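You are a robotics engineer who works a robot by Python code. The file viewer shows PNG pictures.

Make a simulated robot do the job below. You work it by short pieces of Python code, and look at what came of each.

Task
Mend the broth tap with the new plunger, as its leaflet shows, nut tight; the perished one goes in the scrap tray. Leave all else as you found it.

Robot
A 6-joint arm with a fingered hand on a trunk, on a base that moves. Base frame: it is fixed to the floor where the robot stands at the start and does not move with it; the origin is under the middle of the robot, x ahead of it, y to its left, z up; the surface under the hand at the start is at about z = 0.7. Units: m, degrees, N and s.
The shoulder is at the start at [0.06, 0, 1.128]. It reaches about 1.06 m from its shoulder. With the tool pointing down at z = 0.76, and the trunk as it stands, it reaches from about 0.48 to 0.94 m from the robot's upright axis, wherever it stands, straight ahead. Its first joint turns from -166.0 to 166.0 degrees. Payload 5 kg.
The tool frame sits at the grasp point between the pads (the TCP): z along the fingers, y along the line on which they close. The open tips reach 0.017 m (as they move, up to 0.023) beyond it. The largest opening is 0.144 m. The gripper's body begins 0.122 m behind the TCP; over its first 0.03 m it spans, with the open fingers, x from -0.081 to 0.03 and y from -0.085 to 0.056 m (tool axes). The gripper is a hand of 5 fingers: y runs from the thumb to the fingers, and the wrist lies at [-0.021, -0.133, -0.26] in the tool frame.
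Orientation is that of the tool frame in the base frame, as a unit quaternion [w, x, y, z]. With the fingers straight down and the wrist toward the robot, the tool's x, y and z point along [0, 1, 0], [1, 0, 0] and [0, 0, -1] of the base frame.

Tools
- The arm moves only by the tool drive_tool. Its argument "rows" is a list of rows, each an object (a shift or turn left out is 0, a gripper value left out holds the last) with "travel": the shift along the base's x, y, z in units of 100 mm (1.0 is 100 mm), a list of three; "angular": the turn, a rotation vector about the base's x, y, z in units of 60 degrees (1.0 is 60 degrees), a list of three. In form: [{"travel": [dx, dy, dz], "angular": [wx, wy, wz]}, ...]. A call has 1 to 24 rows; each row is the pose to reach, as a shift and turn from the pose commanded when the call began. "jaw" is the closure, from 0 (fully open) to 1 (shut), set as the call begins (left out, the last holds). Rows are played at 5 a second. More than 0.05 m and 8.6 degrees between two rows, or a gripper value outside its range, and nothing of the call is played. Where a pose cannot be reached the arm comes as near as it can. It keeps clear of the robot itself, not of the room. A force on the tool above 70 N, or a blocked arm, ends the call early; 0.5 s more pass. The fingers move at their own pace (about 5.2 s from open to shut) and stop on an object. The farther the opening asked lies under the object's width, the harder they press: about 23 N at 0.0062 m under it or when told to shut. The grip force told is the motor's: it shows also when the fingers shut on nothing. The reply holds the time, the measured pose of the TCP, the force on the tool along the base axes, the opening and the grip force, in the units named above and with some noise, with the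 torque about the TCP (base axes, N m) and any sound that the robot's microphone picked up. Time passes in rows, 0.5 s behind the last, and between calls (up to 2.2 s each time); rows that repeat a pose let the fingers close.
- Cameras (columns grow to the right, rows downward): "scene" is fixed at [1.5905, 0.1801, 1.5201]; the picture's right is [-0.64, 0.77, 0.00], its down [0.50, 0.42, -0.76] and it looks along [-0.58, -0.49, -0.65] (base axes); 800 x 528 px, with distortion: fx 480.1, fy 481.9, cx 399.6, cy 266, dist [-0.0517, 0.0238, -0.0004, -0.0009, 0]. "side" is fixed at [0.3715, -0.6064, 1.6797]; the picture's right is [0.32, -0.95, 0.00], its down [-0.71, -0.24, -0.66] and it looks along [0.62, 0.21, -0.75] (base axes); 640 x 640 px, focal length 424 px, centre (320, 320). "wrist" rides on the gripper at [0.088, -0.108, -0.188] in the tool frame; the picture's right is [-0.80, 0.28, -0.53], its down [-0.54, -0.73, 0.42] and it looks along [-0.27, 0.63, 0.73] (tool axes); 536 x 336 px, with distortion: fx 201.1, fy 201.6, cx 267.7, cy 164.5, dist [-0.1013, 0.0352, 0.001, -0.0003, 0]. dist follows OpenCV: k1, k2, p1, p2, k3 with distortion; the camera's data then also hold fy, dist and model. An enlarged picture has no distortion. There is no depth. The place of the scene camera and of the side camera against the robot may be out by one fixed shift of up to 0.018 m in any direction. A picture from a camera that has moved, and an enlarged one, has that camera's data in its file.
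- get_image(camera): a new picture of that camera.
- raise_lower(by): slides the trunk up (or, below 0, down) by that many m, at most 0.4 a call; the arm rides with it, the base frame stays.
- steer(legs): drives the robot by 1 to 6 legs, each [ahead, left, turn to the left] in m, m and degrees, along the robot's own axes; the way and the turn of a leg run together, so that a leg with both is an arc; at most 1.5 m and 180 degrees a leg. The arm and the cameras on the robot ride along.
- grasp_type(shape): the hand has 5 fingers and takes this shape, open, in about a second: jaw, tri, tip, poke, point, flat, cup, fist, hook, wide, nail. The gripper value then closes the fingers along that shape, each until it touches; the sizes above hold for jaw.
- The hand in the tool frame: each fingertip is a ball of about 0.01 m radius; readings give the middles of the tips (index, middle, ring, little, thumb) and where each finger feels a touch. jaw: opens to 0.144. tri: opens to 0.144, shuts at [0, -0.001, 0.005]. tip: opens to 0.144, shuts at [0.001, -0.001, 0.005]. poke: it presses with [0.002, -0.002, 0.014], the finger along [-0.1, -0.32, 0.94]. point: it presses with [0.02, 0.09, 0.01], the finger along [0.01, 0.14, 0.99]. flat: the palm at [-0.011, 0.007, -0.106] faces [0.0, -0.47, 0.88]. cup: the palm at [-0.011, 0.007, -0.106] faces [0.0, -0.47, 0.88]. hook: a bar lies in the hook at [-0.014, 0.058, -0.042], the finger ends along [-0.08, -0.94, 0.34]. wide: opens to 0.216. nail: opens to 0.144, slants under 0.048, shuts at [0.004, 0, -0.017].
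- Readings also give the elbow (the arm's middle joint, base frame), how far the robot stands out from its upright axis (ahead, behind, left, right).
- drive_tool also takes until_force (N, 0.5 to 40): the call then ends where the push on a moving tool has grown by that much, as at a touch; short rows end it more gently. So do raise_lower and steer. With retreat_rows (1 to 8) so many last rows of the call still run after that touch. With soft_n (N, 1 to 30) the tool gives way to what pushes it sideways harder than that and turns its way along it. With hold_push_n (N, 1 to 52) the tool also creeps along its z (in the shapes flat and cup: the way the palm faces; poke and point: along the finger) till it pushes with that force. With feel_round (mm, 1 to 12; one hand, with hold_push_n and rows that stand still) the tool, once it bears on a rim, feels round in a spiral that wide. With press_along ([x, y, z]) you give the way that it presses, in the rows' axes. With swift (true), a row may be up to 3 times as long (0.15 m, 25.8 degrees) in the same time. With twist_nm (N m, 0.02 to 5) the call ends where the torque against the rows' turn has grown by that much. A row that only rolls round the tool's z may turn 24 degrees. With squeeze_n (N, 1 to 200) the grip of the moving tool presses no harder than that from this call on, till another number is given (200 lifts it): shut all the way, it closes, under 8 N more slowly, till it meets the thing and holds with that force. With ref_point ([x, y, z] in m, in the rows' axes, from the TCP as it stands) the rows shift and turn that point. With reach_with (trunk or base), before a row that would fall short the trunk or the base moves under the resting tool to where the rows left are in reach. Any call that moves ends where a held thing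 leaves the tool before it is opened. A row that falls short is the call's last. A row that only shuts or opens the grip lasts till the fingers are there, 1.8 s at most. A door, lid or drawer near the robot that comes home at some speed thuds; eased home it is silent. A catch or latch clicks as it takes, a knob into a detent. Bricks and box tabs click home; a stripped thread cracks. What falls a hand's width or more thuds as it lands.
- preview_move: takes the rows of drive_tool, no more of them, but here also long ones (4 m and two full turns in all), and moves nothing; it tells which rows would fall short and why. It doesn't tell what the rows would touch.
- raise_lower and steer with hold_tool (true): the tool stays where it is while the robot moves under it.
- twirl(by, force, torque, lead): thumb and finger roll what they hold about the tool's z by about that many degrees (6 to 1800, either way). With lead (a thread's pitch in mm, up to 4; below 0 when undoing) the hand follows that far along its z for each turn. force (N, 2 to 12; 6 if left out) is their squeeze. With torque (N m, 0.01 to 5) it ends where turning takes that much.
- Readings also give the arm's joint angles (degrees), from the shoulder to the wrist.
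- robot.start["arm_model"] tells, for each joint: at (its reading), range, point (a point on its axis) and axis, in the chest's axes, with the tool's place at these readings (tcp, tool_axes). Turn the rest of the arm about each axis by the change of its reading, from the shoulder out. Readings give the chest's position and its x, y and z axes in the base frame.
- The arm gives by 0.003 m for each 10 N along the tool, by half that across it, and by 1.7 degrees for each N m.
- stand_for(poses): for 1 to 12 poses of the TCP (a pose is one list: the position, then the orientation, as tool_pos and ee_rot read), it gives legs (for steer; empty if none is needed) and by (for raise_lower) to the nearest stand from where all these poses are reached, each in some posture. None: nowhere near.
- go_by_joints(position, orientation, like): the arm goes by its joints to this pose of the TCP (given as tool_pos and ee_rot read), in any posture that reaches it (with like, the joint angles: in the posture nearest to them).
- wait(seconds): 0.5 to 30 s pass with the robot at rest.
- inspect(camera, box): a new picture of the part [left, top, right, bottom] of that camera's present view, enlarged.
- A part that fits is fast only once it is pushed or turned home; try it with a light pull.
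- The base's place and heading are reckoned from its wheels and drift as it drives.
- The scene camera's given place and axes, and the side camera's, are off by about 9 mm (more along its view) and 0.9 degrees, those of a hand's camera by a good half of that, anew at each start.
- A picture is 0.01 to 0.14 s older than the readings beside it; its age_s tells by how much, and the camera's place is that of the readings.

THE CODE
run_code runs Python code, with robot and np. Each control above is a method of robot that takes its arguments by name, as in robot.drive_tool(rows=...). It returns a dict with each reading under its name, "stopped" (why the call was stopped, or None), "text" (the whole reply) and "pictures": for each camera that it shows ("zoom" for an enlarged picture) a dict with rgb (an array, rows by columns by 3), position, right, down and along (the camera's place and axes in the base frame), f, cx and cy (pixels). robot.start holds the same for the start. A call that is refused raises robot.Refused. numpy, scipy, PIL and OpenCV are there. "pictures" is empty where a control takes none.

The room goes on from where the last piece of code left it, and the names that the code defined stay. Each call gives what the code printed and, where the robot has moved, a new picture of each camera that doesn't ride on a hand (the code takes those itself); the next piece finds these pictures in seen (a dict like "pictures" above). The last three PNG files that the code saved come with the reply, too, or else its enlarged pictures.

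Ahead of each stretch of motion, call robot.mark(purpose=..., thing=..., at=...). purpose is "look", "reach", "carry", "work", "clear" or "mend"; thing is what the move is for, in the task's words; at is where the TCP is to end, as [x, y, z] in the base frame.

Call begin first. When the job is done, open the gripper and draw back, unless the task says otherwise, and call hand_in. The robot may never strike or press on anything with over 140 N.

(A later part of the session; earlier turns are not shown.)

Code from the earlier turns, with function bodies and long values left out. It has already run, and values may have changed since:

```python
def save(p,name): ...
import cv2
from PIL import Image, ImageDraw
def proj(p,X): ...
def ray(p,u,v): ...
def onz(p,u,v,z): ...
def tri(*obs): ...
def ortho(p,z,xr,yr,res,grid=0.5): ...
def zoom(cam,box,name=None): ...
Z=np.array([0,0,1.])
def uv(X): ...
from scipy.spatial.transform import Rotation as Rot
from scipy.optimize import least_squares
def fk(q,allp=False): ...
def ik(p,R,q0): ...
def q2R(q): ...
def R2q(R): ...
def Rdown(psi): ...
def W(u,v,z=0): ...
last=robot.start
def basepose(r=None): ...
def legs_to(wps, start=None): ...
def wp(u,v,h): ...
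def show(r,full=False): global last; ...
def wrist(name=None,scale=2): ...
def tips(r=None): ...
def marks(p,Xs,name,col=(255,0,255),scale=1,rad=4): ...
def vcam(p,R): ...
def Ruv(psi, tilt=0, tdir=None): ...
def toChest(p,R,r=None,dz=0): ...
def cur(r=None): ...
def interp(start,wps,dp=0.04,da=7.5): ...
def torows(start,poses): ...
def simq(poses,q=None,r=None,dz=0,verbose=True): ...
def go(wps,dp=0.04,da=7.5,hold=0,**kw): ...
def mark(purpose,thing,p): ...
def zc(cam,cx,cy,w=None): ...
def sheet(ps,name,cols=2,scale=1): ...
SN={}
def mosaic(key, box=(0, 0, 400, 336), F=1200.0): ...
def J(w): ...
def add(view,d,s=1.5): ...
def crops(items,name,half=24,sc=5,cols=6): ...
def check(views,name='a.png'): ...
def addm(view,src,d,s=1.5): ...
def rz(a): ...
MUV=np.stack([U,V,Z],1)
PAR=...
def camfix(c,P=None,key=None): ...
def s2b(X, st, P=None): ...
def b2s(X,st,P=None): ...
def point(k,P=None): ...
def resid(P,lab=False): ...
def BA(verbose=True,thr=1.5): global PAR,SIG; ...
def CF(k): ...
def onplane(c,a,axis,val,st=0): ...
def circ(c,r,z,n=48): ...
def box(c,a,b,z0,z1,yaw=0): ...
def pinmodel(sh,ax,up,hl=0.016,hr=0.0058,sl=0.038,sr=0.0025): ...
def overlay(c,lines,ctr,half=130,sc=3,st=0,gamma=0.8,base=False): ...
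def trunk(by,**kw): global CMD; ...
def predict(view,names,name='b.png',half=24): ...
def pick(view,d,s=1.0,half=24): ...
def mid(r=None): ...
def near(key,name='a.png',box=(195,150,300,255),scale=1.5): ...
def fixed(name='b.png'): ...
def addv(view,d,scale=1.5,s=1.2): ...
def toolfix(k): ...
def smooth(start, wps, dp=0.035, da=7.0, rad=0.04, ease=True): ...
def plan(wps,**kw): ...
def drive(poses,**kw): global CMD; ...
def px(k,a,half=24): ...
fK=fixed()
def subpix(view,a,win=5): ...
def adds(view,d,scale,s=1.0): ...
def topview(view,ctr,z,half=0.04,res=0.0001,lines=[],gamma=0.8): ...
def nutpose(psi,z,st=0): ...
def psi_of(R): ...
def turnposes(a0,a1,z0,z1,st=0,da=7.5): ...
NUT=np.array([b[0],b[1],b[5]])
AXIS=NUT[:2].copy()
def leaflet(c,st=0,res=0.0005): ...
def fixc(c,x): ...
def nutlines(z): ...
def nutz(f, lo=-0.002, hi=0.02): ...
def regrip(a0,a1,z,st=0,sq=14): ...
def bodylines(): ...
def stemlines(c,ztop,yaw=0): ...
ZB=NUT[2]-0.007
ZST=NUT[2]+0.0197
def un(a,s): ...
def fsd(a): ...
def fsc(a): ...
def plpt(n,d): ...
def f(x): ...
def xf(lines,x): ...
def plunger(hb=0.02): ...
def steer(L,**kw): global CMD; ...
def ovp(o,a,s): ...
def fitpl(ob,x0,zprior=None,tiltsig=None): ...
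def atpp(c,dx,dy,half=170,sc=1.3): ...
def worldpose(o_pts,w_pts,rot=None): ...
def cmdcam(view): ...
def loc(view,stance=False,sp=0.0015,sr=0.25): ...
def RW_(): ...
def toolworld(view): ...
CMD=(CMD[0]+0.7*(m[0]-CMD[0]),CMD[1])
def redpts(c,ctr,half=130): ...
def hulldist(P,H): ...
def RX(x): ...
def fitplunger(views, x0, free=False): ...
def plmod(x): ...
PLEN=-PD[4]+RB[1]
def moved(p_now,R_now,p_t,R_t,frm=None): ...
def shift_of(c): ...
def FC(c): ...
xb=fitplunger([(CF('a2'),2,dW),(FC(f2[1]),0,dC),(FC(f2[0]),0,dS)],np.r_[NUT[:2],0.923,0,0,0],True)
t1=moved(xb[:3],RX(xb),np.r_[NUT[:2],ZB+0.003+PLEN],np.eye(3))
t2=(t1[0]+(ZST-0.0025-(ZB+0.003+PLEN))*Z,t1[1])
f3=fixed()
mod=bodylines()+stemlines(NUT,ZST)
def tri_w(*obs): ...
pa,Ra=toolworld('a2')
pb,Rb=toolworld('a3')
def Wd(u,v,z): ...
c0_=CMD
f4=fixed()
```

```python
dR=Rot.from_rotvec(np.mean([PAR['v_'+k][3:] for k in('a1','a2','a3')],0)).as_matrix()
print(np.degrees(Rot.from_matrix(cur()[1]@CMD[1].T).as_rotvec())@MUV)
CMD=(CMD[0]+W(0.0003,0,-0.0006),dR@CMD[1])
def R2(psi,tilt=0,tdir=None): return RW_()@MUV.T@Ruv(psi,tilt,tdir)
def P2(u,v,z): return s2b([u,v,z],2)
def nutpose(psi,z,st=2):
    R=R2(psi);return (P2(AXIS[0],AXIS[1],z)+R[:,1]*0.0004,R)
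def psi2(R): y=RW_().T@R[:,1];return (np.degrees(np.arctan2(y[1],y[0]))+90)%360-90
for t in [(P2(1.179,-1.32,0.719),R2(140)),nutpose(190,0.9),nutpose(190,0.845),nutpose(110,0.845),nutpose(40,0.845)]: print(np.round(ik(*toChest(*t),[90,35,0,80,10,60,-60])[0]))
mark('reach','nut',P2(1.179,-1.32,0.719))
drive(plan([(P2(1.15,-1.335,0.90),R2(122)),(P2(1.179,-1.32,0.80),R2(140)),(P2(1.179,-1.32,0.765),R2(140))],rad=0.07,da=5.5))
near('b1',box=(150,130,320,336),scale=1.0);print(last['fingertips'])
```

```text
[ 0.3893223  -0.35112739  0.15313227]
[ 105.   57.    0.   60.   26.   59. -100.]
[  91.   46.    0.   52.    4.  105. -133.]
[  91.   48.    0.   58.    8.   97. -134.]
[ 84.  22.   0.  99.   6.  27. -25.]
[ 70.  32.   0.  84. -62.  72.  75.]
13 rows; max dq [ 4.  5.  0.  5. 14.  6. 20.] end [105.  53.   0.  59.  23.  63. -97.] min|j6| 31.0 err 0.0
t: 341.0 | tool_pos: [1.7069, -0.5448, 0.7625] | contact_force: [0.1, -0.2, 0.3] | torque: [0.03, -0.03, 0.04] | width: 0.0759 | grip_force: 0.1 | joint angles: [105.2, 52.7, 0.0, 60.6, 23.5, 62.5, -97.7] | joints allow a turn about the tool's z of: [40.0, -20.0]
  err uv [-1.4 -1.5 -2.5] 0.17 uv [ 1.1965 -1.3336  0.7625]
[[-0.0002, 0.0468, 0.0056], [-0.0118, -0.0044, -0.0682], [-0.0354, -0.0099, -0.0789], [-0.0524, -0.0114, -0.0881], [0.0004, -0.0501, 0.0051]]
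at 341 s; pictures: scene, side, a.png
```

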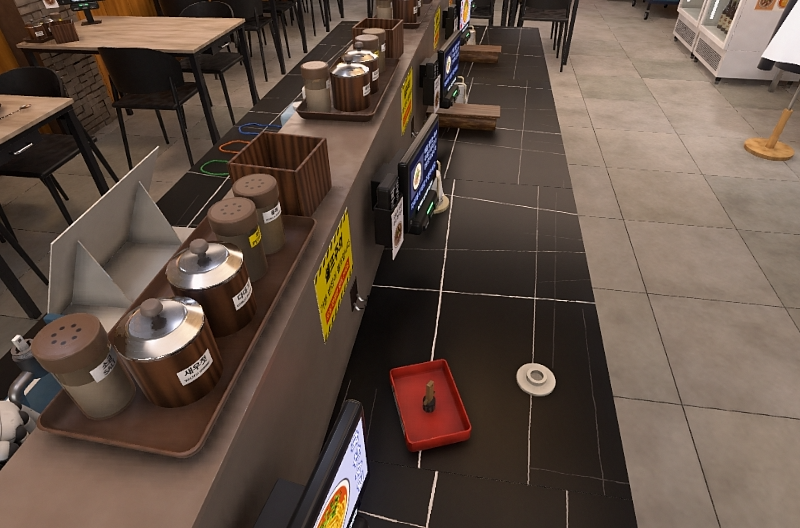

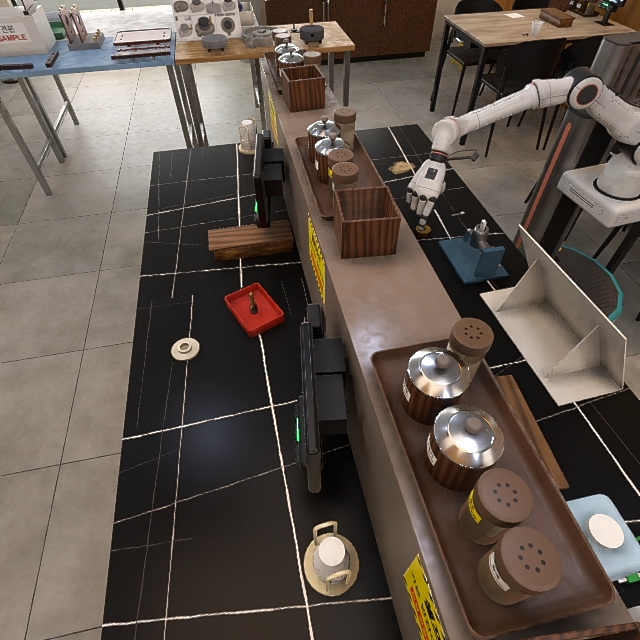

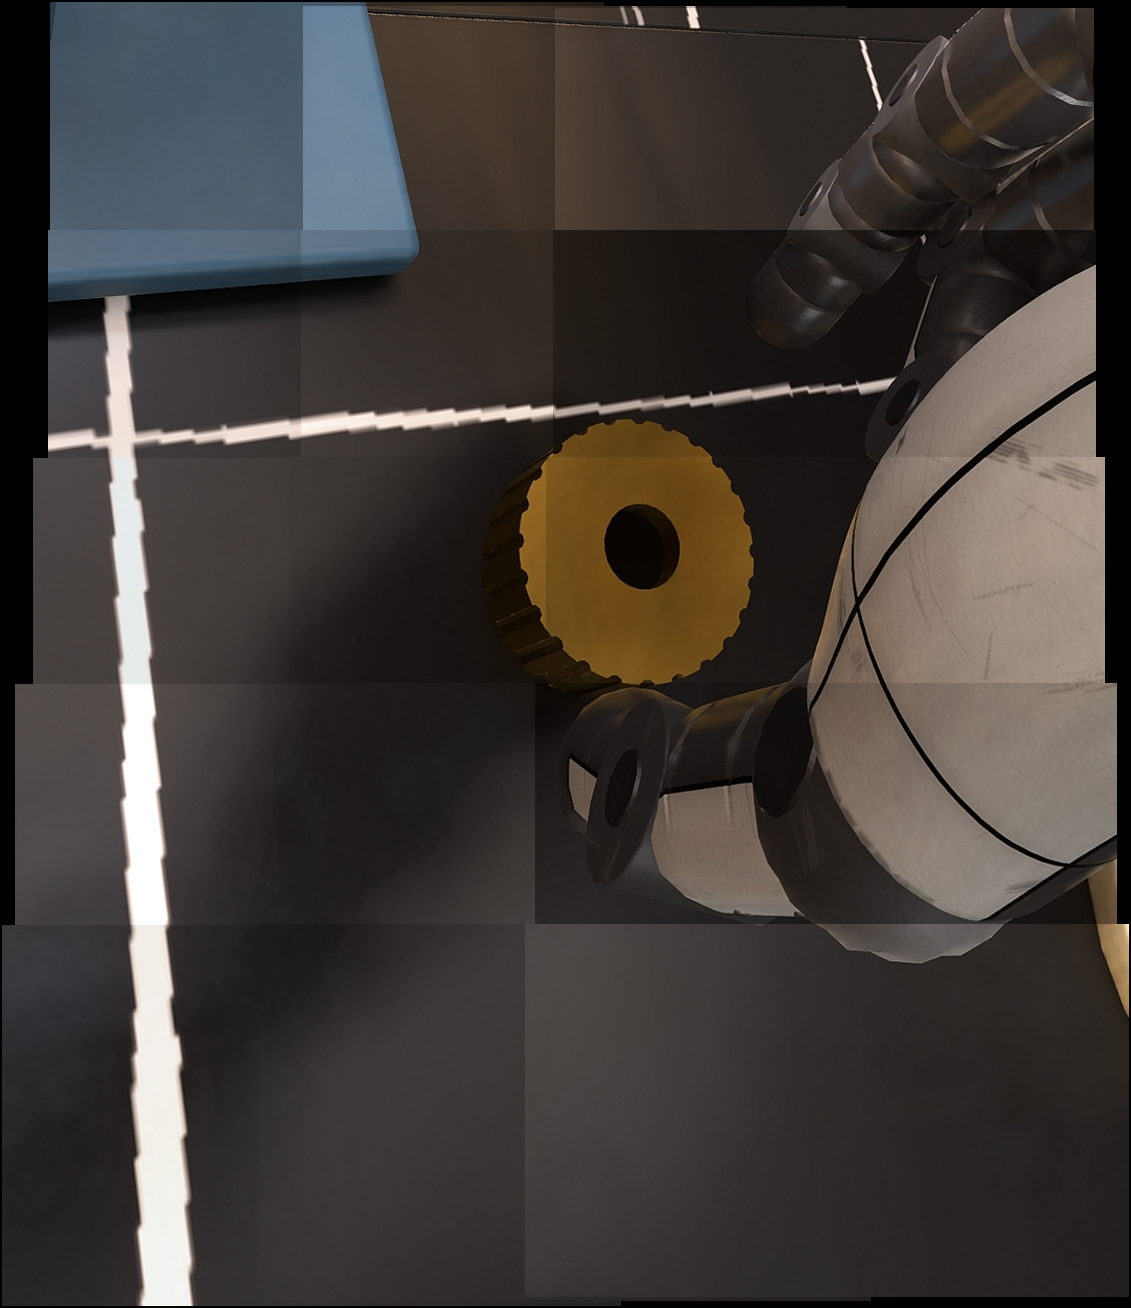

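```python
def fitnut(views,x0,tiltsig=0.1,zprior=None,rng=(0.003,0.0012,0.0008),verbose=True):
    x=np.array(x0,float);ims=[cv2.GaussianBlur((c['rgb'][...,0].astype(np.float32)-c['rgb'][...,2]),(0,0),0.7) for c,st in views]
    Rn_=lambda x:Rot.from_rotvec([x[3],x[4],0]).as_matrix()
    for w in rng:
        E=[]
        for (c,st),im in zip(views,ims):
            pts=[]
            for r0,sg,n in ((0.02735,-1,192),(0.009,1,64)):
                a=np.linspace(0,2*np.pi,n,endpoint=False);rr=r0+np.linspace(-w,w,41)
                X=np.stack([np.outer(np.cos(a),rr),np.outer(np.sin(a),rr),np.zeros((n,41))],-1)@Rn_(x).T+x[:3]
                m=proj(c,s2b(X.reshape(-1,3),st)).reshape(n,41,2).astype(np.float32);I_=cv2.remap(im,m[...,0],m[...,1],cv2.INTER_CUBIC)
                g=sg*np.gradient(cv2.GaussianBlur(I_,(0,0),sigmaX=1.5,sigmaY=0.01),axis=1);j=g[:,3:-3].argmax(1)+3
                for i in range(n):
                    hi=I_[i,:j[i]].max() if sg<0 else I_[i,j[i]:].max();lo=I_[i,j[i]:].min() if sg<0 else I_[i,:j[i]].min()
                    if hi>45 and hi-lo>22 and m[i,j[i],0]>3: pts.append((m[i,j[i]],r0))
            o=b2s(c['position'],st);D=np.array([b2s(c['position']+ray(c,*a)[1],st)-o for a,_ in pts]);E.append((o,D,np.array([r for _,r in pts])))
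        def f(x):
            nrm=Rn_(x)[:,2];r=[]
            for o,D,r0 in E:
                P=o+D*(((x[:3]-o)@nrm)/(D@nrm))[:,None];r.append((np.linalg.norm(P-x[:3],axis=1)-r0)/0.00015)
            r.append(x[3:5]/tiltsig)
            if zprior: r+=[np.full(30,(x[2]-zprior[0])/zprior[1]/2)]
            return np.concatenate(r)
        x=least_squares(f,x,x_scale=[1e-3]*3+[.02]*2,loss='cauchy').x
    if verbose: print('nut top',np.round(x[:3],4),'rel axis mm',np.round((x[:3]-NUT)*1000,2),'tilt',np.round(np.degrees(x[3:5]),2),[len(e[1]) for e in E])
    return x
def nutmod(x): Rr=Rot.from_rotvec([x[3],x[4],0]).as_matrix();return [l@Rr.T+x[:3] for l in (circ([0,0],0.0274,0),circ([0,0],0.009,0),circ([0,0],0.0274,-0.02))]
print('check on tight nut:');fitnut([(CF('M'),0),(FC(fK[0]),0),(FC(fK[1]),0)],np.r_[NUT,0,0]);fitnut([(CF('M'),0)],np.r_[NUT,0,0]);fitnut([(FC(fK[0]),0),(FC(fK[1]),0)],np.r_[NUT,0,0])
add('b1',{'Cx':(121,437,3),'Cw':(862,38,2)});loc('b1',sp=0.001,sr=0.15)
x0=onplane(CF('b1'),(642,546),2,0.721,2);xn=fitnut([(CF('b1'),2)],np.r_[x0,0,0],0.001,(0.721,0.0005))
print(toolworld('b1')[0],xn[:3]-toolworld('b1')[0])
sheet([overlay(CF('b1'),nutmod(xn),xn[:3],170,2,st=2)],'a.png',1)
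```

```text
check on tight nut:
nut top [ 0.9987 -1.4309  0.8474] rel axis mm [ 0.05 -0.16 -0.2 ] tilt [0.14 0.25] [214, 189, 176]
nut top [ 0.998  -1.4314  0.8492] rel axis mm [-0.66 -0.57  1.66] tilt [-0.2   0.13] [199]
nut top [ 0.9987 -1.4309  0.8474] rel axis mm [-0.05 -0.07 -0.16] tilt [-0.06  0.45] [189, 177]
b1 true-cmd uv mm [ 0.35 -1.44 -0.81] +- [0.56 0.46 0.85] deg [-0.06 -0.05  0.02] res [-0.5  0.  -0.4  0.4]
nut top [ 1.1809 -1.3195  0.7213] rel axis mm [ 182.24  111.33 -126.32] tilt [ 1.19 -0.  ] [244]
[ 1.17929917 -1.3214547   0.76418894] [ 0.00163974  0.00199784 -0.04292183]
at 341 s; pictures: a.png
```

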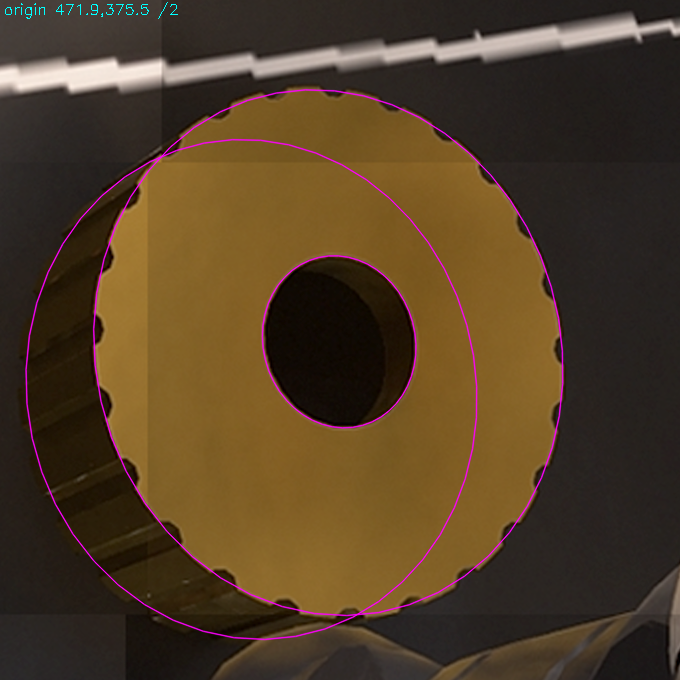

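```python
gN=CMD[0]+Wd(0.0016,0.002,-0.0429-0.0012)+R2(140)[:,1]*0.0004
drive(smooth(CMD,[(gN,R2(140))],dp=0.016),jaw=J(0.066))
drive([CMD]*5,jaw=1.0,squeeze_n=14);print(last['fingertips'])
assert last['grip_force']>10 and last['width']>0.04
mark('carry','nut',nutpose(190,0.852)[0])
drive(plan([(CMD[0]+0.17*Z+Wd(-0.01,-0.005,0),R2(155)),nutpose(190,0.93),nutpose(190,0.895)],rad=0.06,dp=0.03,da=5))
go([nutpose(190,0.881)],dp=0.005)
near('b2',box=(160,130,320,320),scale=1.0);fb2=fixed()
xn=fitnut([(FC(fb2[0]),0),(FC(fb2[1]),0)],np.r_[NUT[:2],0.882,0,0])
```

```text
t: 342.4 | tool_pos: [1.7058, -0.5388, 0.7198] | contact_force: [-0.1, 0.0, -0.1] | torque: [-0.01, -0.01, -0.02] | width: 0.064 | grip_force: 0.1 | joint angles: [105.3, 56.8, 0.0, 59.6, 25.8, 60.0, -99.4] | joints allow a turn about the tool's z of: [40.0, -20.0]
  err uv [-0.5  2.  -1.1] 0.06 uv [ 1.1986 -1.3279  0.7198]
t: 344.6 | tool_pos: [1.706, -0.5388, 0.7198] | contact_force: [0.5, 0.0, 0.4] | mean force: [0.13, -0.12, -0.03] | torque: [0.0, -0.07, 0.01] | width: 0.0499 | grip_force: 13.9 | touch: [[0.0002, 0.0256, 0.0051], -, -, -, [-0.0003, -0.0267, 0.0037]] | joint angles: [105.3, 56.7, 0.0, 59.7, 25.8, 59.9, -99.3] | joints allow a turn about the tool's z of: [40.0, -20.0]
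  err uv [-0.3  1.9 -1.1] 0.25 uv [ 1.1988 -1.328   0.7198]
[[0.0004, 0.0333, 0.0054], [-0.0127, -0.0042, -0.0837], [-0.0361, -0.0084, -0.0919], [-0.0527, -0.008, -0.0992], [0.0004, -0.0362, 0.004]]
16 rows; max dq [2. 2. 0. 4. 3. 6. 4.] end [  91.   46.    0.   54.    4.  104. -133.] min|j6| 62.0 err 0.0
t: 348.8 | tool_pos: [1.6141, -0.7338, 0.8943] | contact_force: [1.3, -0.3, -1.7] | torque: [-0.02, 0.0, 0.01] | width: 0.0482 | grip_force: 14.3 | touch: [[0.001, 0.0271, 0.0054], -, -, -, [-0.0004, -0.0275, 0.0045]] | joint angles: [91.4, 46.1, 0.0, 53.4, 4.4, 103.9, -133.1] | joints allow a turn about the tool's z of: [80.0, -20.0]
  err uv [-0.6 -0.1 -0.7] 0.35 uv [ 1.0209 -1.4497  0.8943]
t: 349.9 | tool_pos: [1.6152, -0.7321, 0.881] | contact_force: [0.6, 0.1, -2.0] | torque: [0.03, 0.05, 0.0] | width: 0.0482 | grip_force: 14.0 | touch: [[0.0016, 0.0267, 0.005], -, -, -, [-0.0007, -0.0269, 0.004]] | joint angles: [91.4, 46.5, 0.0, 54.7, 5.3, 102.2, -133.3] | joints allow a turn about the tool's z of: [80.0, -20.0]
  err uv [1.2 0.9 0. ] 0.35 uv [ 1.0227 -1.4488  0.881 ]
nut top [ 0.9979 -1.4327  0.8829] rel axis mm [-0.8  -1.89 35.37] tilt [0.21 1.49] [110, 184]
at 350 s; pictures: scene, side, a.png, b.png
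```

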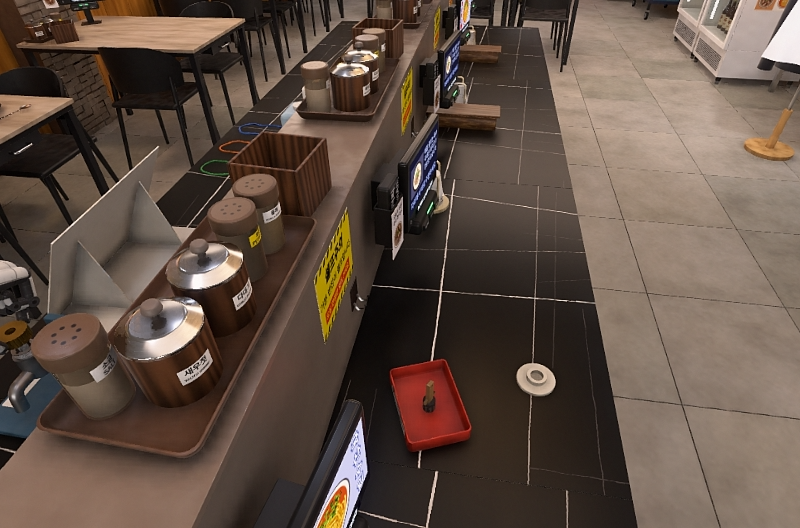

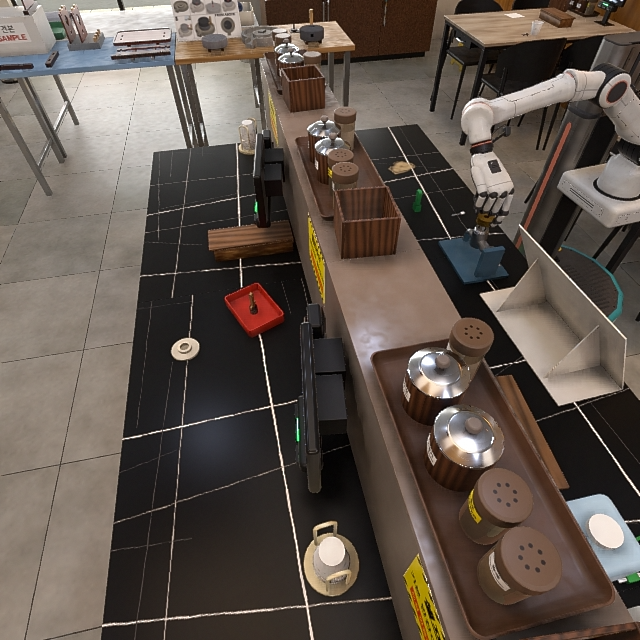

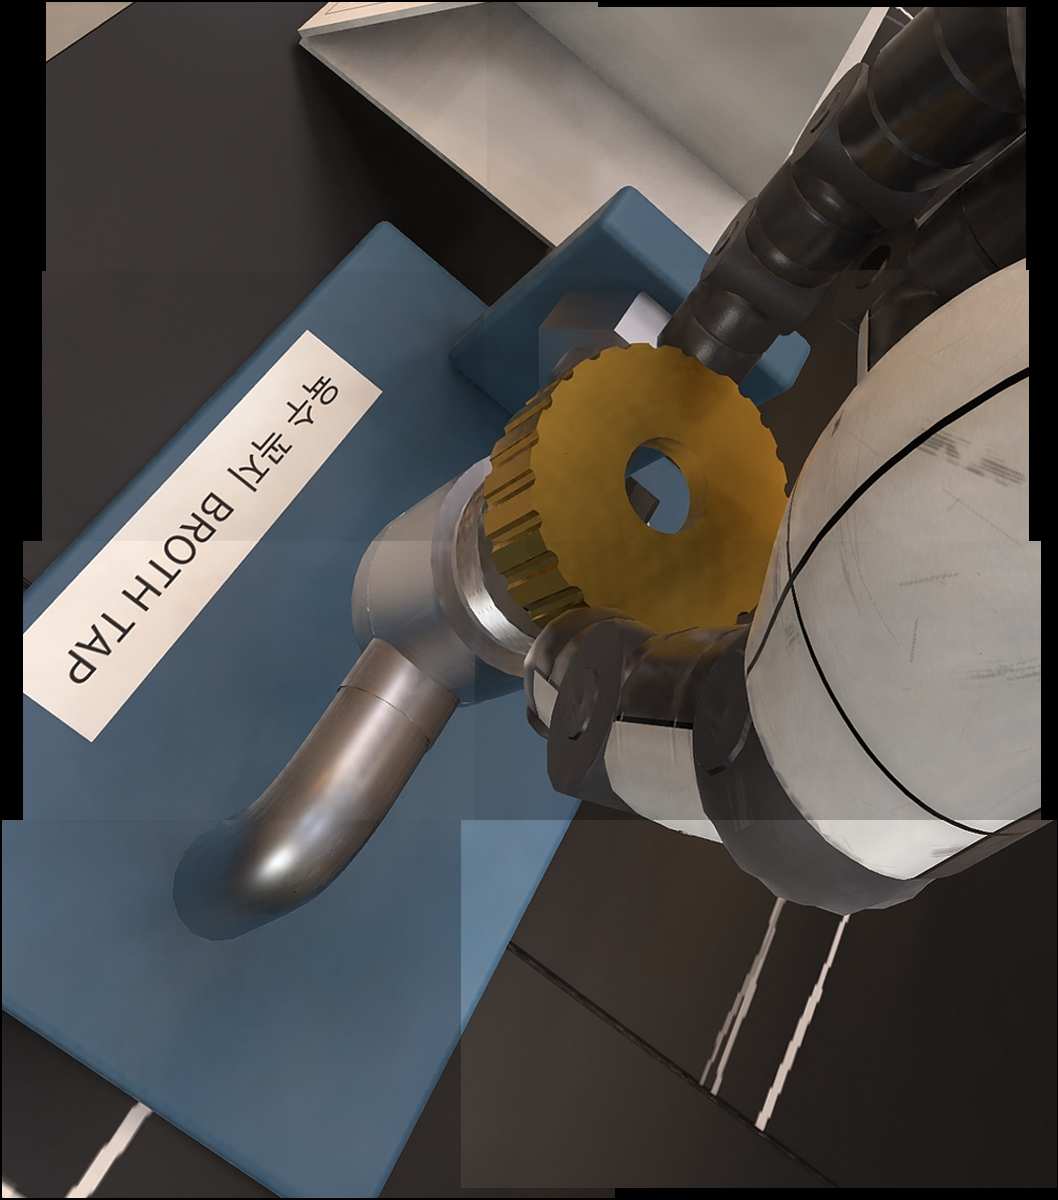

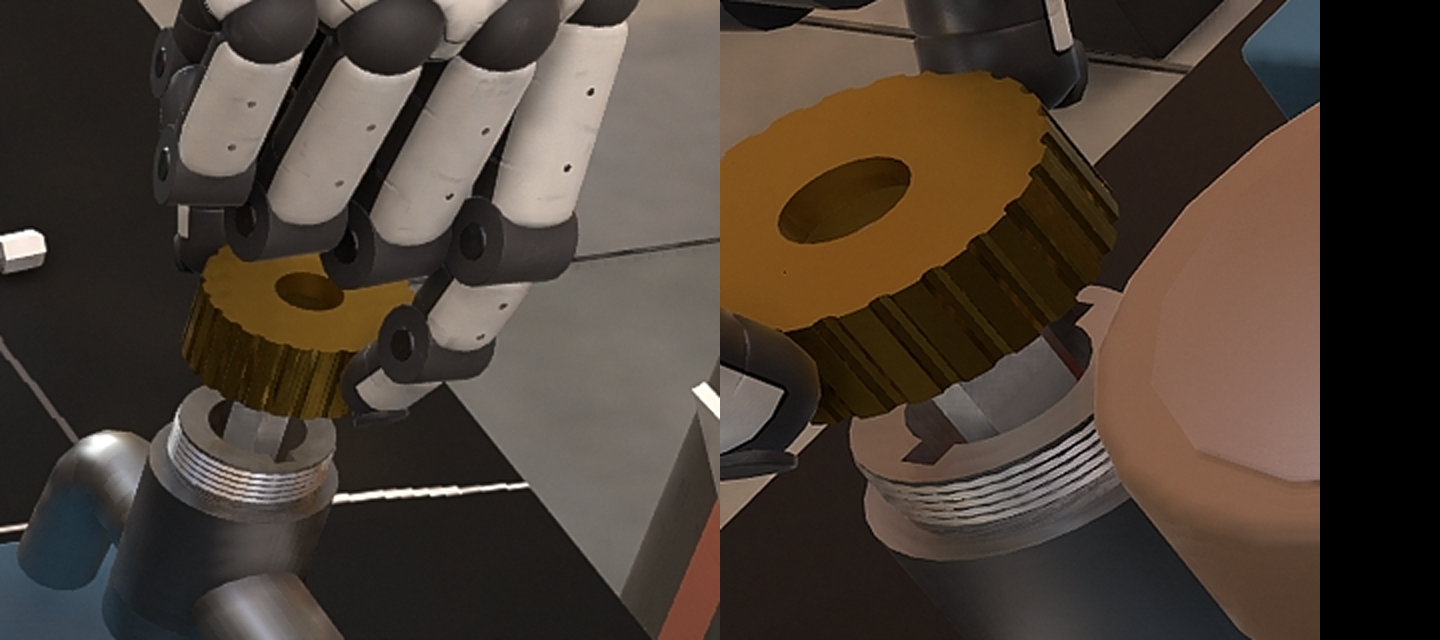

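```python
import inspect as _i
fb3=fixed('b.png')
xn=fitnut([(FC(c),0) for c in fb3],xn)
adds('b2',{'L1':(382,391),'L2':(92,742),'L4':(307,330),'hex2':(614,330)},1.0)
loc('b2')
xw=fitnut([(CF('b2'),2)],xn,zprior=(xn[2],0.0003))
xa=fitnut([(CF('b2'),2)]+[(FC(c),0) for c in fb3],xn)
print(last['text'])
Image.fromarray(SN['b2']['rgb']).save('c.png')
```

```text
nut top [ 0.9979 -1.4327  0.883 ] rel axis mm [-0.82 -1.88 35.37] tilt [0.13 1.48] [112, 184]
b2 true-cmd uv mm [-0.3  -0.81 -0.07] +- [0.58 0.4  0.58] deg [-0.08  0.13 -0.1 ] res [ 0.3 -0.1 -0.1  0.   0.1 -0.2 -0.2  0.2]
nut top [ 0.9987 -1.4329  0.883 ] rel axis mm [-0.05 -2.07 35.38] tilt [0.45 1.06] [169]
nut top [ 0.998  -1.4327  0.8829] rel axis mm [-0.74 -1.95 35.36] tilt [0.01 1.32] [160, 110, 186]
t: 349.9
tool_pos: [1.6152, -0.7321, 0.881]
ee_rot: [0.003, 0.915, -0.403, 0.0]
contact_force: [0.6, 0.1, -2.0]
torque: [0.03, 0.05, 0.0]
width: 0.0482
grip_force: 14.0
shape: tip
fingertips: [[0.0004, 0.0343, 0.0051], [-0.0123, -0.0025, -0.0826], [-0.0356, -0.0056, -0.0927], [-0.0526, -0.0082, -0.0998], [-0.0003, -0.0351, 0.0042]]
touch: [[0.0016, 0.0267, 0.005], -, -, -, [-0.0007, -0.0269, 0.004]]
joint angles: [91.4, 46.5, 0.0, 54.7, 5.3, 102.2, -133.3]
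elbow: [1.9422, -0.9607, 1.1834]
joints allow a turn about the tool's z of: [80.0, -20.0]
trunk travel left (down, up): [-0.377, 0.213]
robot x, y, heading: [2.1628, -1.1474, -142.2]
stands out: [0.319, 0.319, 0.319, 0.762]
chest position: [2.1563, -1.148, 0.9676]
chest axes: [[-0.7896, -0.6136, 0.0003], [0.6136, -0.7896, 0.0018], [-0.0009, 0.0016, 1.0]]
at 350 s; pictures: b.png, c.png
```

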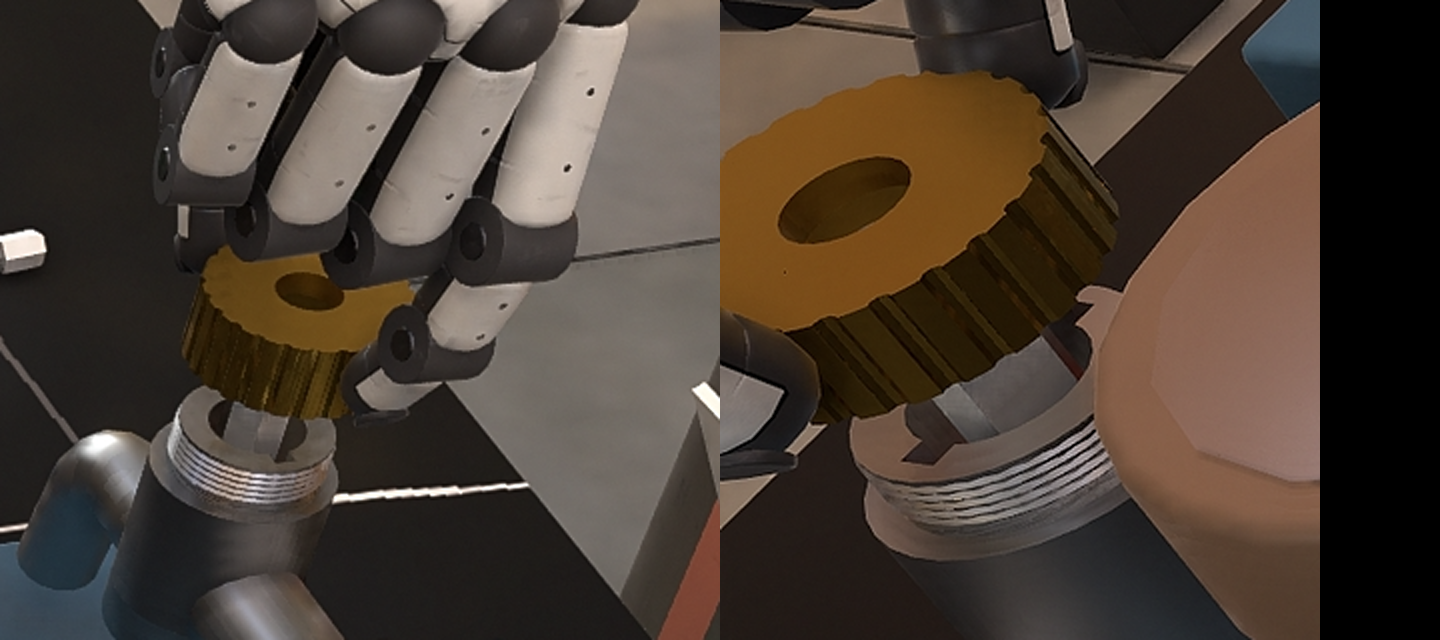

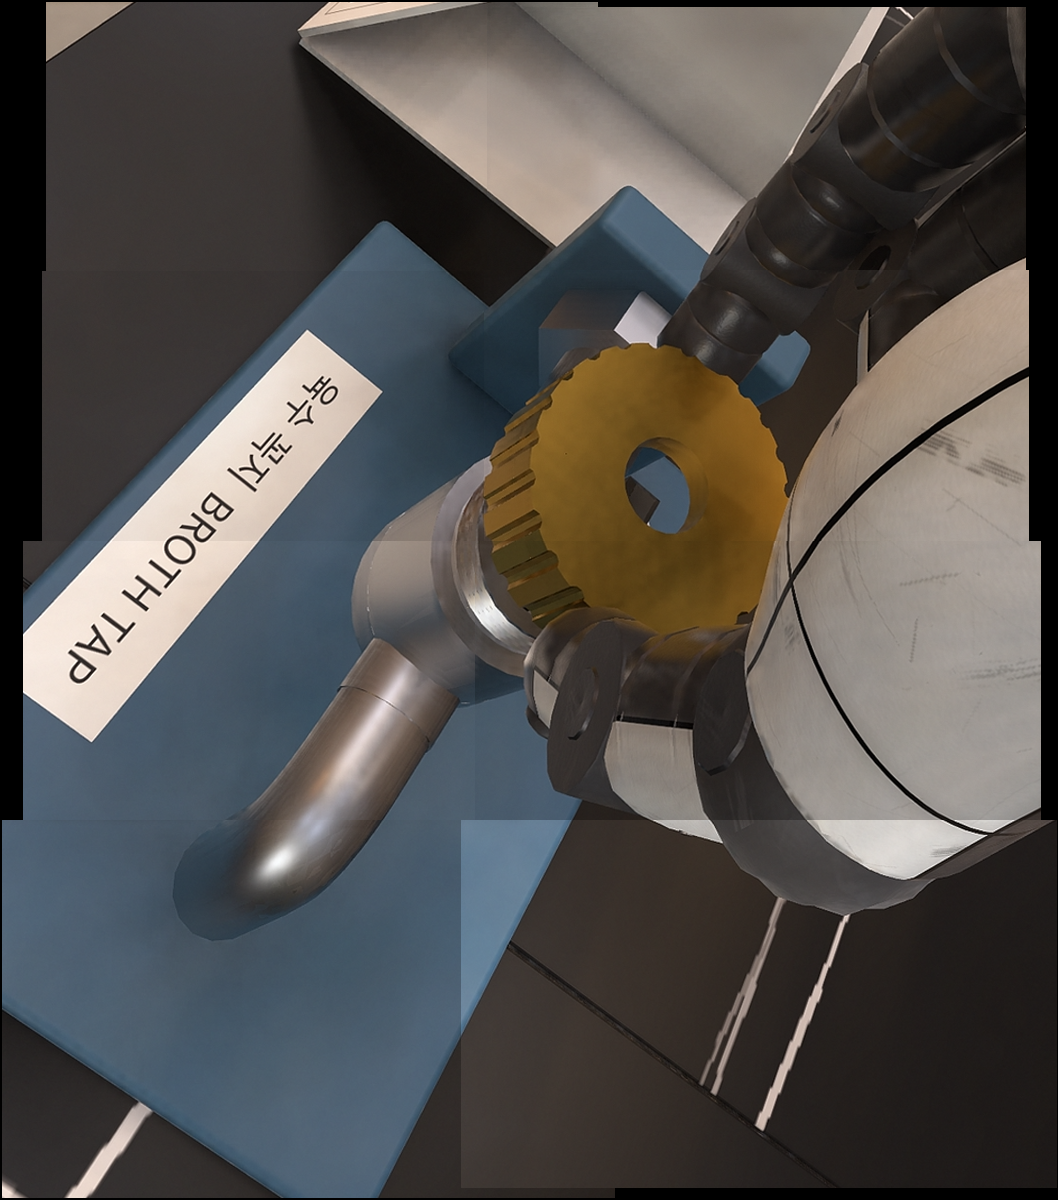

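```python
pn0=xa[:3].copy();Rt0=Rot.from_rotvec([0,np.radians(0.9),0]).as_matrix();C0=CMD
def held(z,dpsi=0): return moved(pn0,Rt0,np.array([NUT[0],NUT[1],z]),Rot.from_rotvec([0,0,np.radians(dpsi)]).as_matrix(),C0)
print(AXIS,NUT,b2s(held(0.8536)[0],2))
mark('carry','nut',held(0.8536)[0])
ps=interp(CMD,[held(0.880)+(0.002,),held(0.862)+(0.003,),held(0.8525)+(0.0015,)])
print(len(ps))
r=drive(ps,until_force=2.5)
f1=fixed('b.png');x1=fitnut([(FC(c),0) for c in f1],np.r_[NUT[:2],b2s(CMD[0],2)[2]+0.002,0,0]);print(nutz(f1,hi=0.03))
```

```text
[ 0.99870363 -1.43078669] [ 0.99870363 -1.43078669  0.84758328] [ 0.99907899 -1.4289037   0.85166439]
15
t: 353.0 | tool_pos: [1.6129, -0.7324, 0.8515] | contact_force: [1.7, -0.9, -2.0] | torque: [-0.02, 0.04, 0.05] | width: 0.048 | grip_force: 13.9 | touch: [[0.0, 0.0264, 0.0055], -, -, -, [-0.0006, -0.0257, 0.0046]] | joint angles: [91.2, 47.8, 0.0, 56.3, 6.3, 98.7, -133.2] | joints allow a turn about the tool's z of: [70.0, -20.0]
  err uv [-1.6 -0.2  0.9] 0.41 uv [ 1.0205 -1.4479  0.8515]
nut top [ 0.9982 -1.4308  0.8535] rel axis mm [-0.54  0.03  5.96] tilt [-0.31  0.04] [108, 162]
[np.float64(5.7), np.float64(6.15)]
at 353 s; pictures: scene, side, b.png
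```

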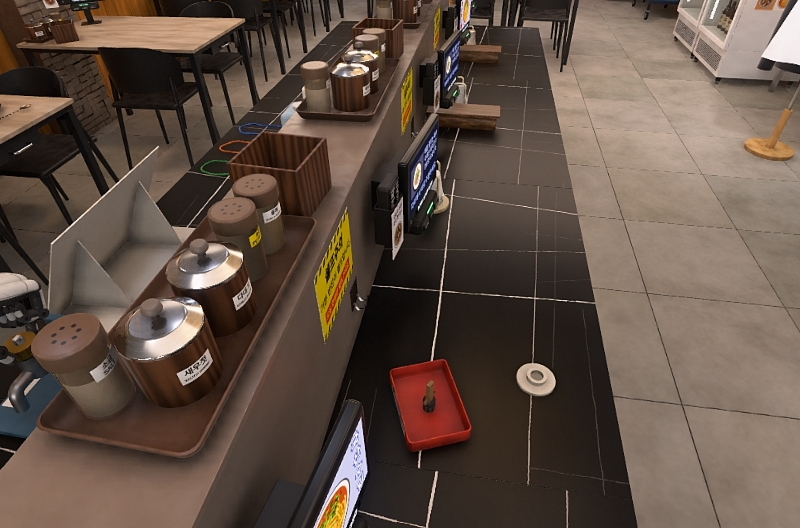

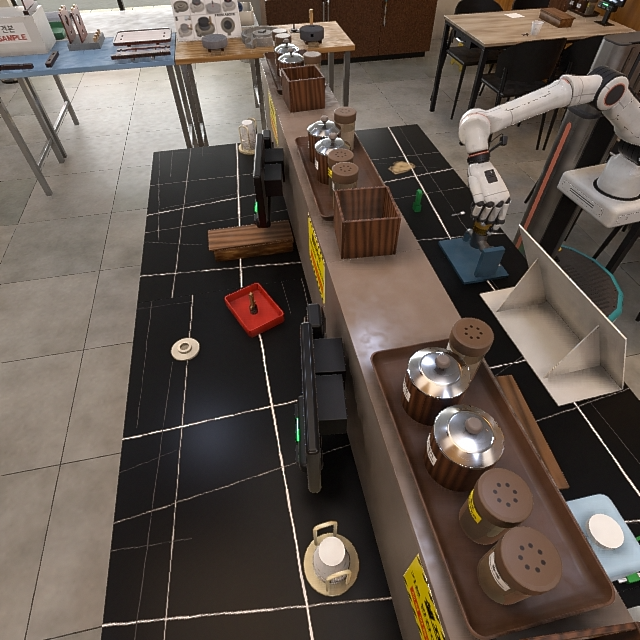

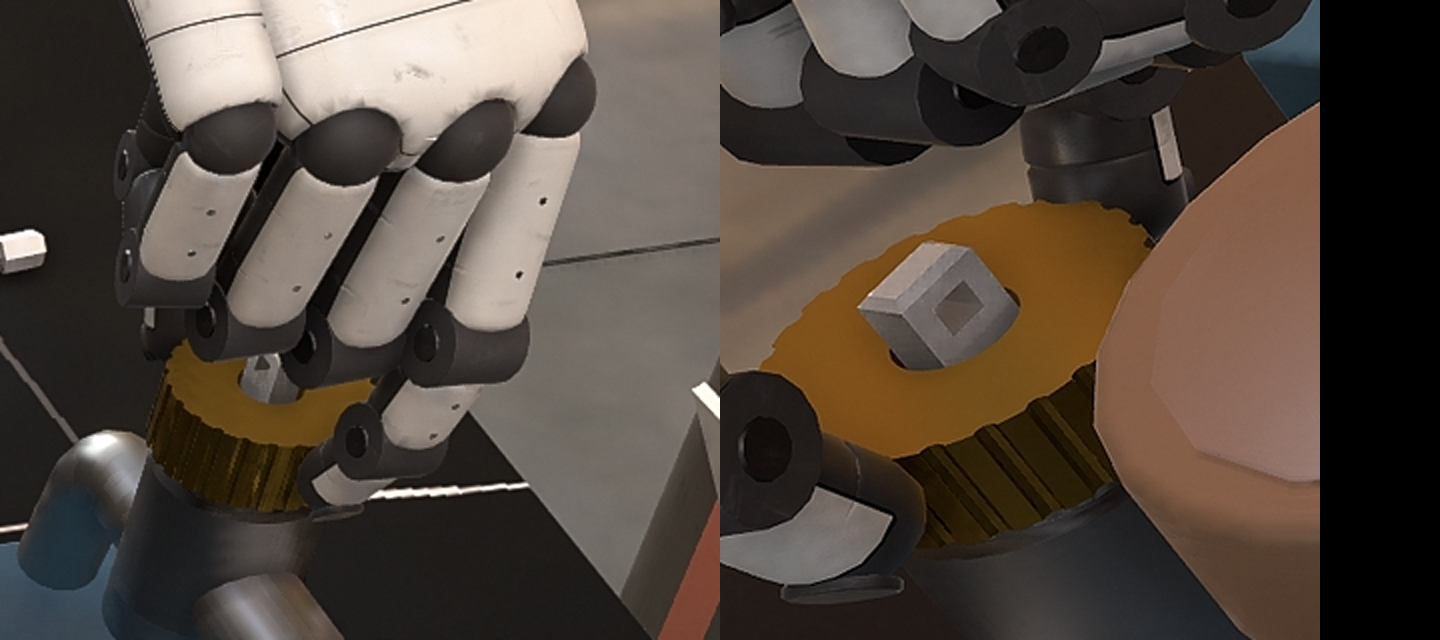

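```python
mark('work','nut',nutpose(40,0.8495)[0])
n=21;w=np.ones(n);w[0]=w[-1]=0.5;s=np.cumsum(w)/w.sum()
def blend(x):
    a=held(0.8515-0.0008*x,-150*x);b=nutpose(190-150*x,b2s(a[0],2)[2]);k=min(1,0.3+0.4*x)
    return (a[0]*(1-k)+b[0]*k,a[1])
ps=[blend(0)]+[blend(x) for x in s]
r=drive(ps,twist_nm=0.3)
print(r['text'][:300])
f1=fixed('b.png');x1=fitnut([(FC(c),0) for c in f1],x1);print(nutz(f1))
```

```text
t: 357.9 | tool_pos: [1.6142, -0.7323, 0.8497] | contact_force: [3.9, -0.1, 2.3] | torque: [0.06, -0.03, 0.05] | width: 0.0502 | grip_force: 14.1 | touch: [[0.0011, 0.0273, 0.005], -, -, -, [-0.0007, -0.0261, 0.0031]] | joint angles: [69.8, 31.3, 0.0, 83.8, -61.1, 72.3, 75.1] | joints allow a turn about the tool's z of: [60.0, -50.0]
  err uv [-0.5  1.5  0.9] 0.53 uv [ 1.0217 -1.4485  0.8497]
t: 357.9
tool_pos: [1.6142, -0.7323, 0.8497]
ee_rot: [-0.003, 0.155, 0.988, -0.004]
contact_force: [3.9, -0.1, 2.3]
torque: [0.06, -0.03, 0.05]
width: 0.0502
grip_force: 14.1
shape: tip
fingertips: [[0.0009, 0.0344, 0.0051], [-0.0123, -0.0025, -0.0826], [-0.0356, -0.0056, -0.0927], [-0.0526, -0.0082
nut top [ 0.9981 -1.4308  0.8526] rel axis mm [-0.58 -0.06  5.03] tilt [-0.03  0.47] [196, 74]
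[np.float64(4.9), np.float64(5.3)]
at 358 s; pictures: scene, side, b.png
```

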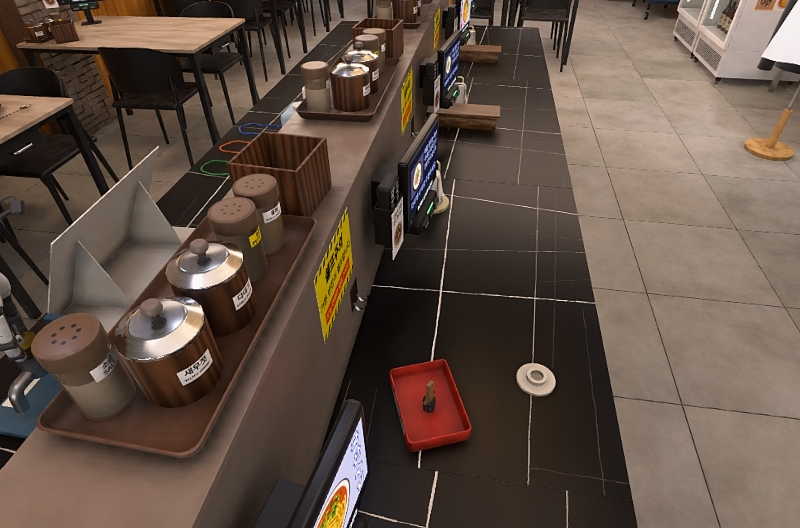

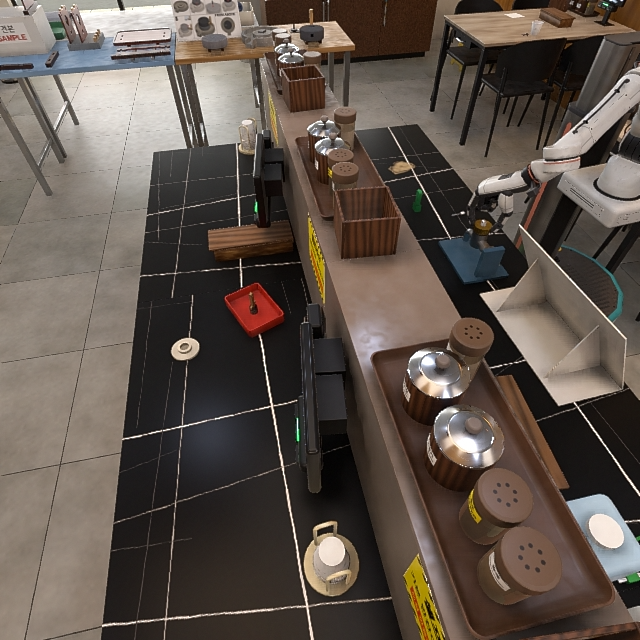

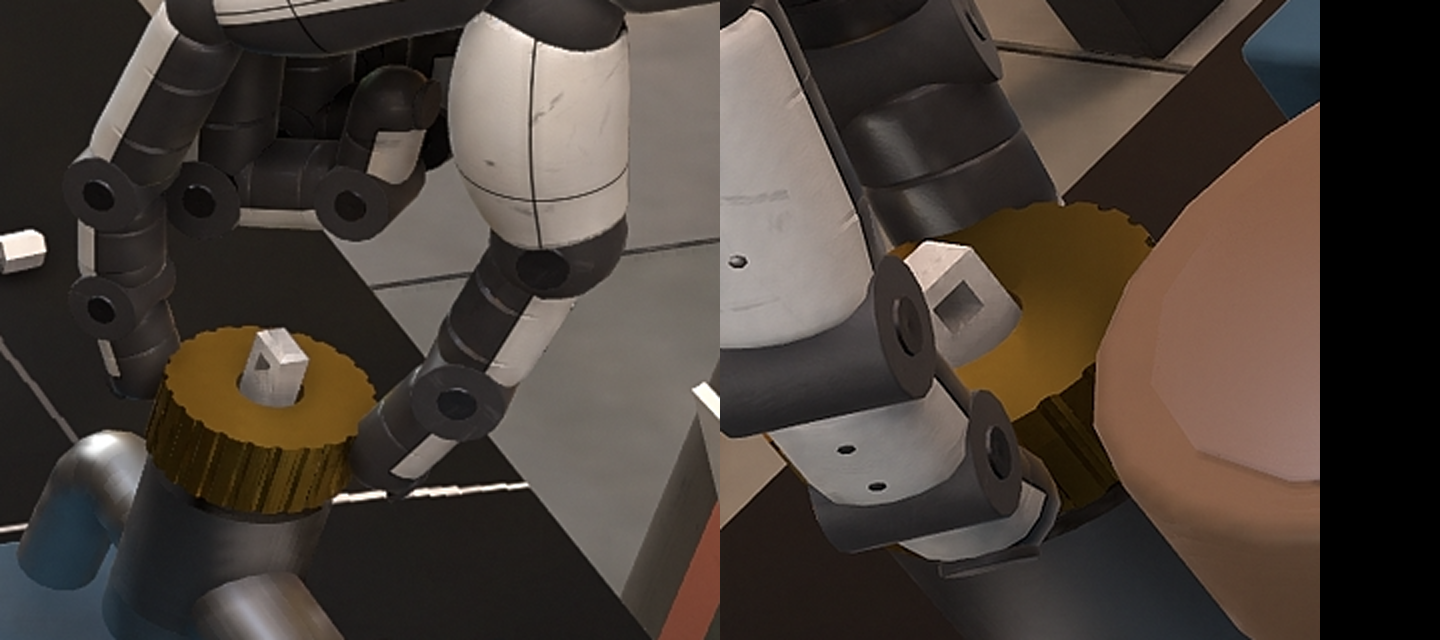

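```python
print(robot.preview_move(rows=torows(CMD,turnposes(40,199,0.849,0.848,2,da=8.3)))['text'][:300])
h=0.0051
for k in range(2):
    z=NUT[2]+h-0.005
    mark('work','nut',nutpose(39,z-0.0009)[0])
    regrip(40 if k==0 else 39,199,z,2)
    r=drive(turnposes(199,39,z,z-0.0009,2),twist_nm=0.3)
    f1=fixed('b.png');nz=nutz(f1);print(k,nz);h=np.mean(nz)/1000
    if r['stopped']: break
```

```text
every row is in reach
fingertips at the last pose, as now bent (base frame): [[1.593, -0.76, 0.843], [1.606, -0.723, 0.93], [1.589, -0.706, 0.94], [1.578, -0.694, 0.947], [1.635, -0.706, 0.844]]
t: 364.6 | tool_pos: [1.6121, -0.7332, 0.847] | contact_force: [-0.3, 0.9, -0.6] | torque: [0.03, -0.03, 0.01] | width: 0.0631 | grip_force: 0.1 | joint angles: [90.9, 52.3, 0.0, 49.3, 1.3, 108.3, -143.2] | joints allow a turn about the tool's z of: [80.0, -20.0]
  err uv [-2.   1.5 -0.7] 0.4 uv [ 1.0194 -1.4482  0.847 ]
t: 366.4 | tool_pos: [1.6124, -0.7331, 0.8467] | contact_force: [0.6, 0.1, -0.1] | mean force: [-0.07, 0.1, -0.04] | torque: [0.0, 0.0, 0.01] | width: 0.0485 | grip_force: 13.3 | touch: [[0.0005, 0.0263, 0.0049], -, -, -, [-0.001, -0.0296, 0.003]] | joint angles: [90.9, 52.4, 0.0, 49.2, 1.2, 108.3, -143.0] | joints allow a turn about the tool's z of: [80.0, -20.0]
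  err uv [-1.7  1.5 -1. ] 0.4 uv [ 1.0197 -1.4482  0.8467]
t: 371.4 | tool_pos: [1.6138, -0.7323, 0.8463] | contact_force: [2.8, 2.8, 0.2] | torque: [0.12, -0.06, 0.04] | width: 0.0489 | grip_force: 14.1 | touch: [[0.0011, 0.0277, 0.0062], -, -, -, [-0.0027, -0.0276, 0.004]] | joint angles: [69.5, 31.7, 0.0, 83.7, -62.1, 72.7, 76.6] | joints allow a turn about the tool's z of: [60.0, -50.0]
  err uv [-0.8  1.  -0.5] 0.54 uv [ 1.0214 -1.4483  0.8463]
0 [np.float64(3.9), np.float64(4.45)]
t: 377.2 | tool_pos: [1.6129, -0.7321, 0.8471] | contact_force: [0.3, -0.3, -0.3] | torque: [0.0, -0.01, -0.01] | width: 0.0639 | grip_force: 0.1 | joint angles: [90.8, 52.3, 0.0, 49.4, 1.2, 108.0, -143.3] | joints allow a turn about the tool's z of: [80.0, -20.0]
  err uv [-0.8  2.1  0.3] 0.24 uv [ 1.0207 -1.4476  0.8471]
t: 379.1 | tool_pos: [1.6125, -0.7325, 0.8473] | contact_force: [-0.4, 0.9, 0.5] | mean force: [0.0, 0.64, -0.11] | torque: [-0.06, 0.05, 0.03] | width: 0.0482 | grip_force: 14.3 | touch: [[-0.0003, 0.0257, 0.0062], -, -, -, [0.0008, -0.0279, 0.0037]] | joint angles: [90.8, 52.5, 0.0, 49.1, 1.1, 108.3, -143.2] | joints allow a turn about the tool's z of: [80.0, -20.0]
  err uv [-1.3  1.9  0.5] 0.26 uv [ 1.0201 -1.4478  0.8473]
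t: 384.1 | tool_pos: [1.6159, -0.7311, 0.8456] | contact_force: [1.7, 1.1, 1.7] | torque: [0.09, -0.06, 0.0] | width: 0.0469 | grip_force: 14.1 | touch: [[-0.001, 0.0265, 0.0063], -, -, -, [0.0013, -0.0263, 0.0049]] | joint angles: [69.3, 31.9, 0.0, 83.7, -62.6, 73.1, 76.4] | joints allow a turn about the tool's z of: [60.0, -50.0]
  err uv [ 1.6  1.  -0.3] 0.7 uv [ 1.0238 -1.4483  0.8456]
1 [np.float64(3.1), np.float64(3.5)]
at 384 s; pictures: scene, side, b.png
```

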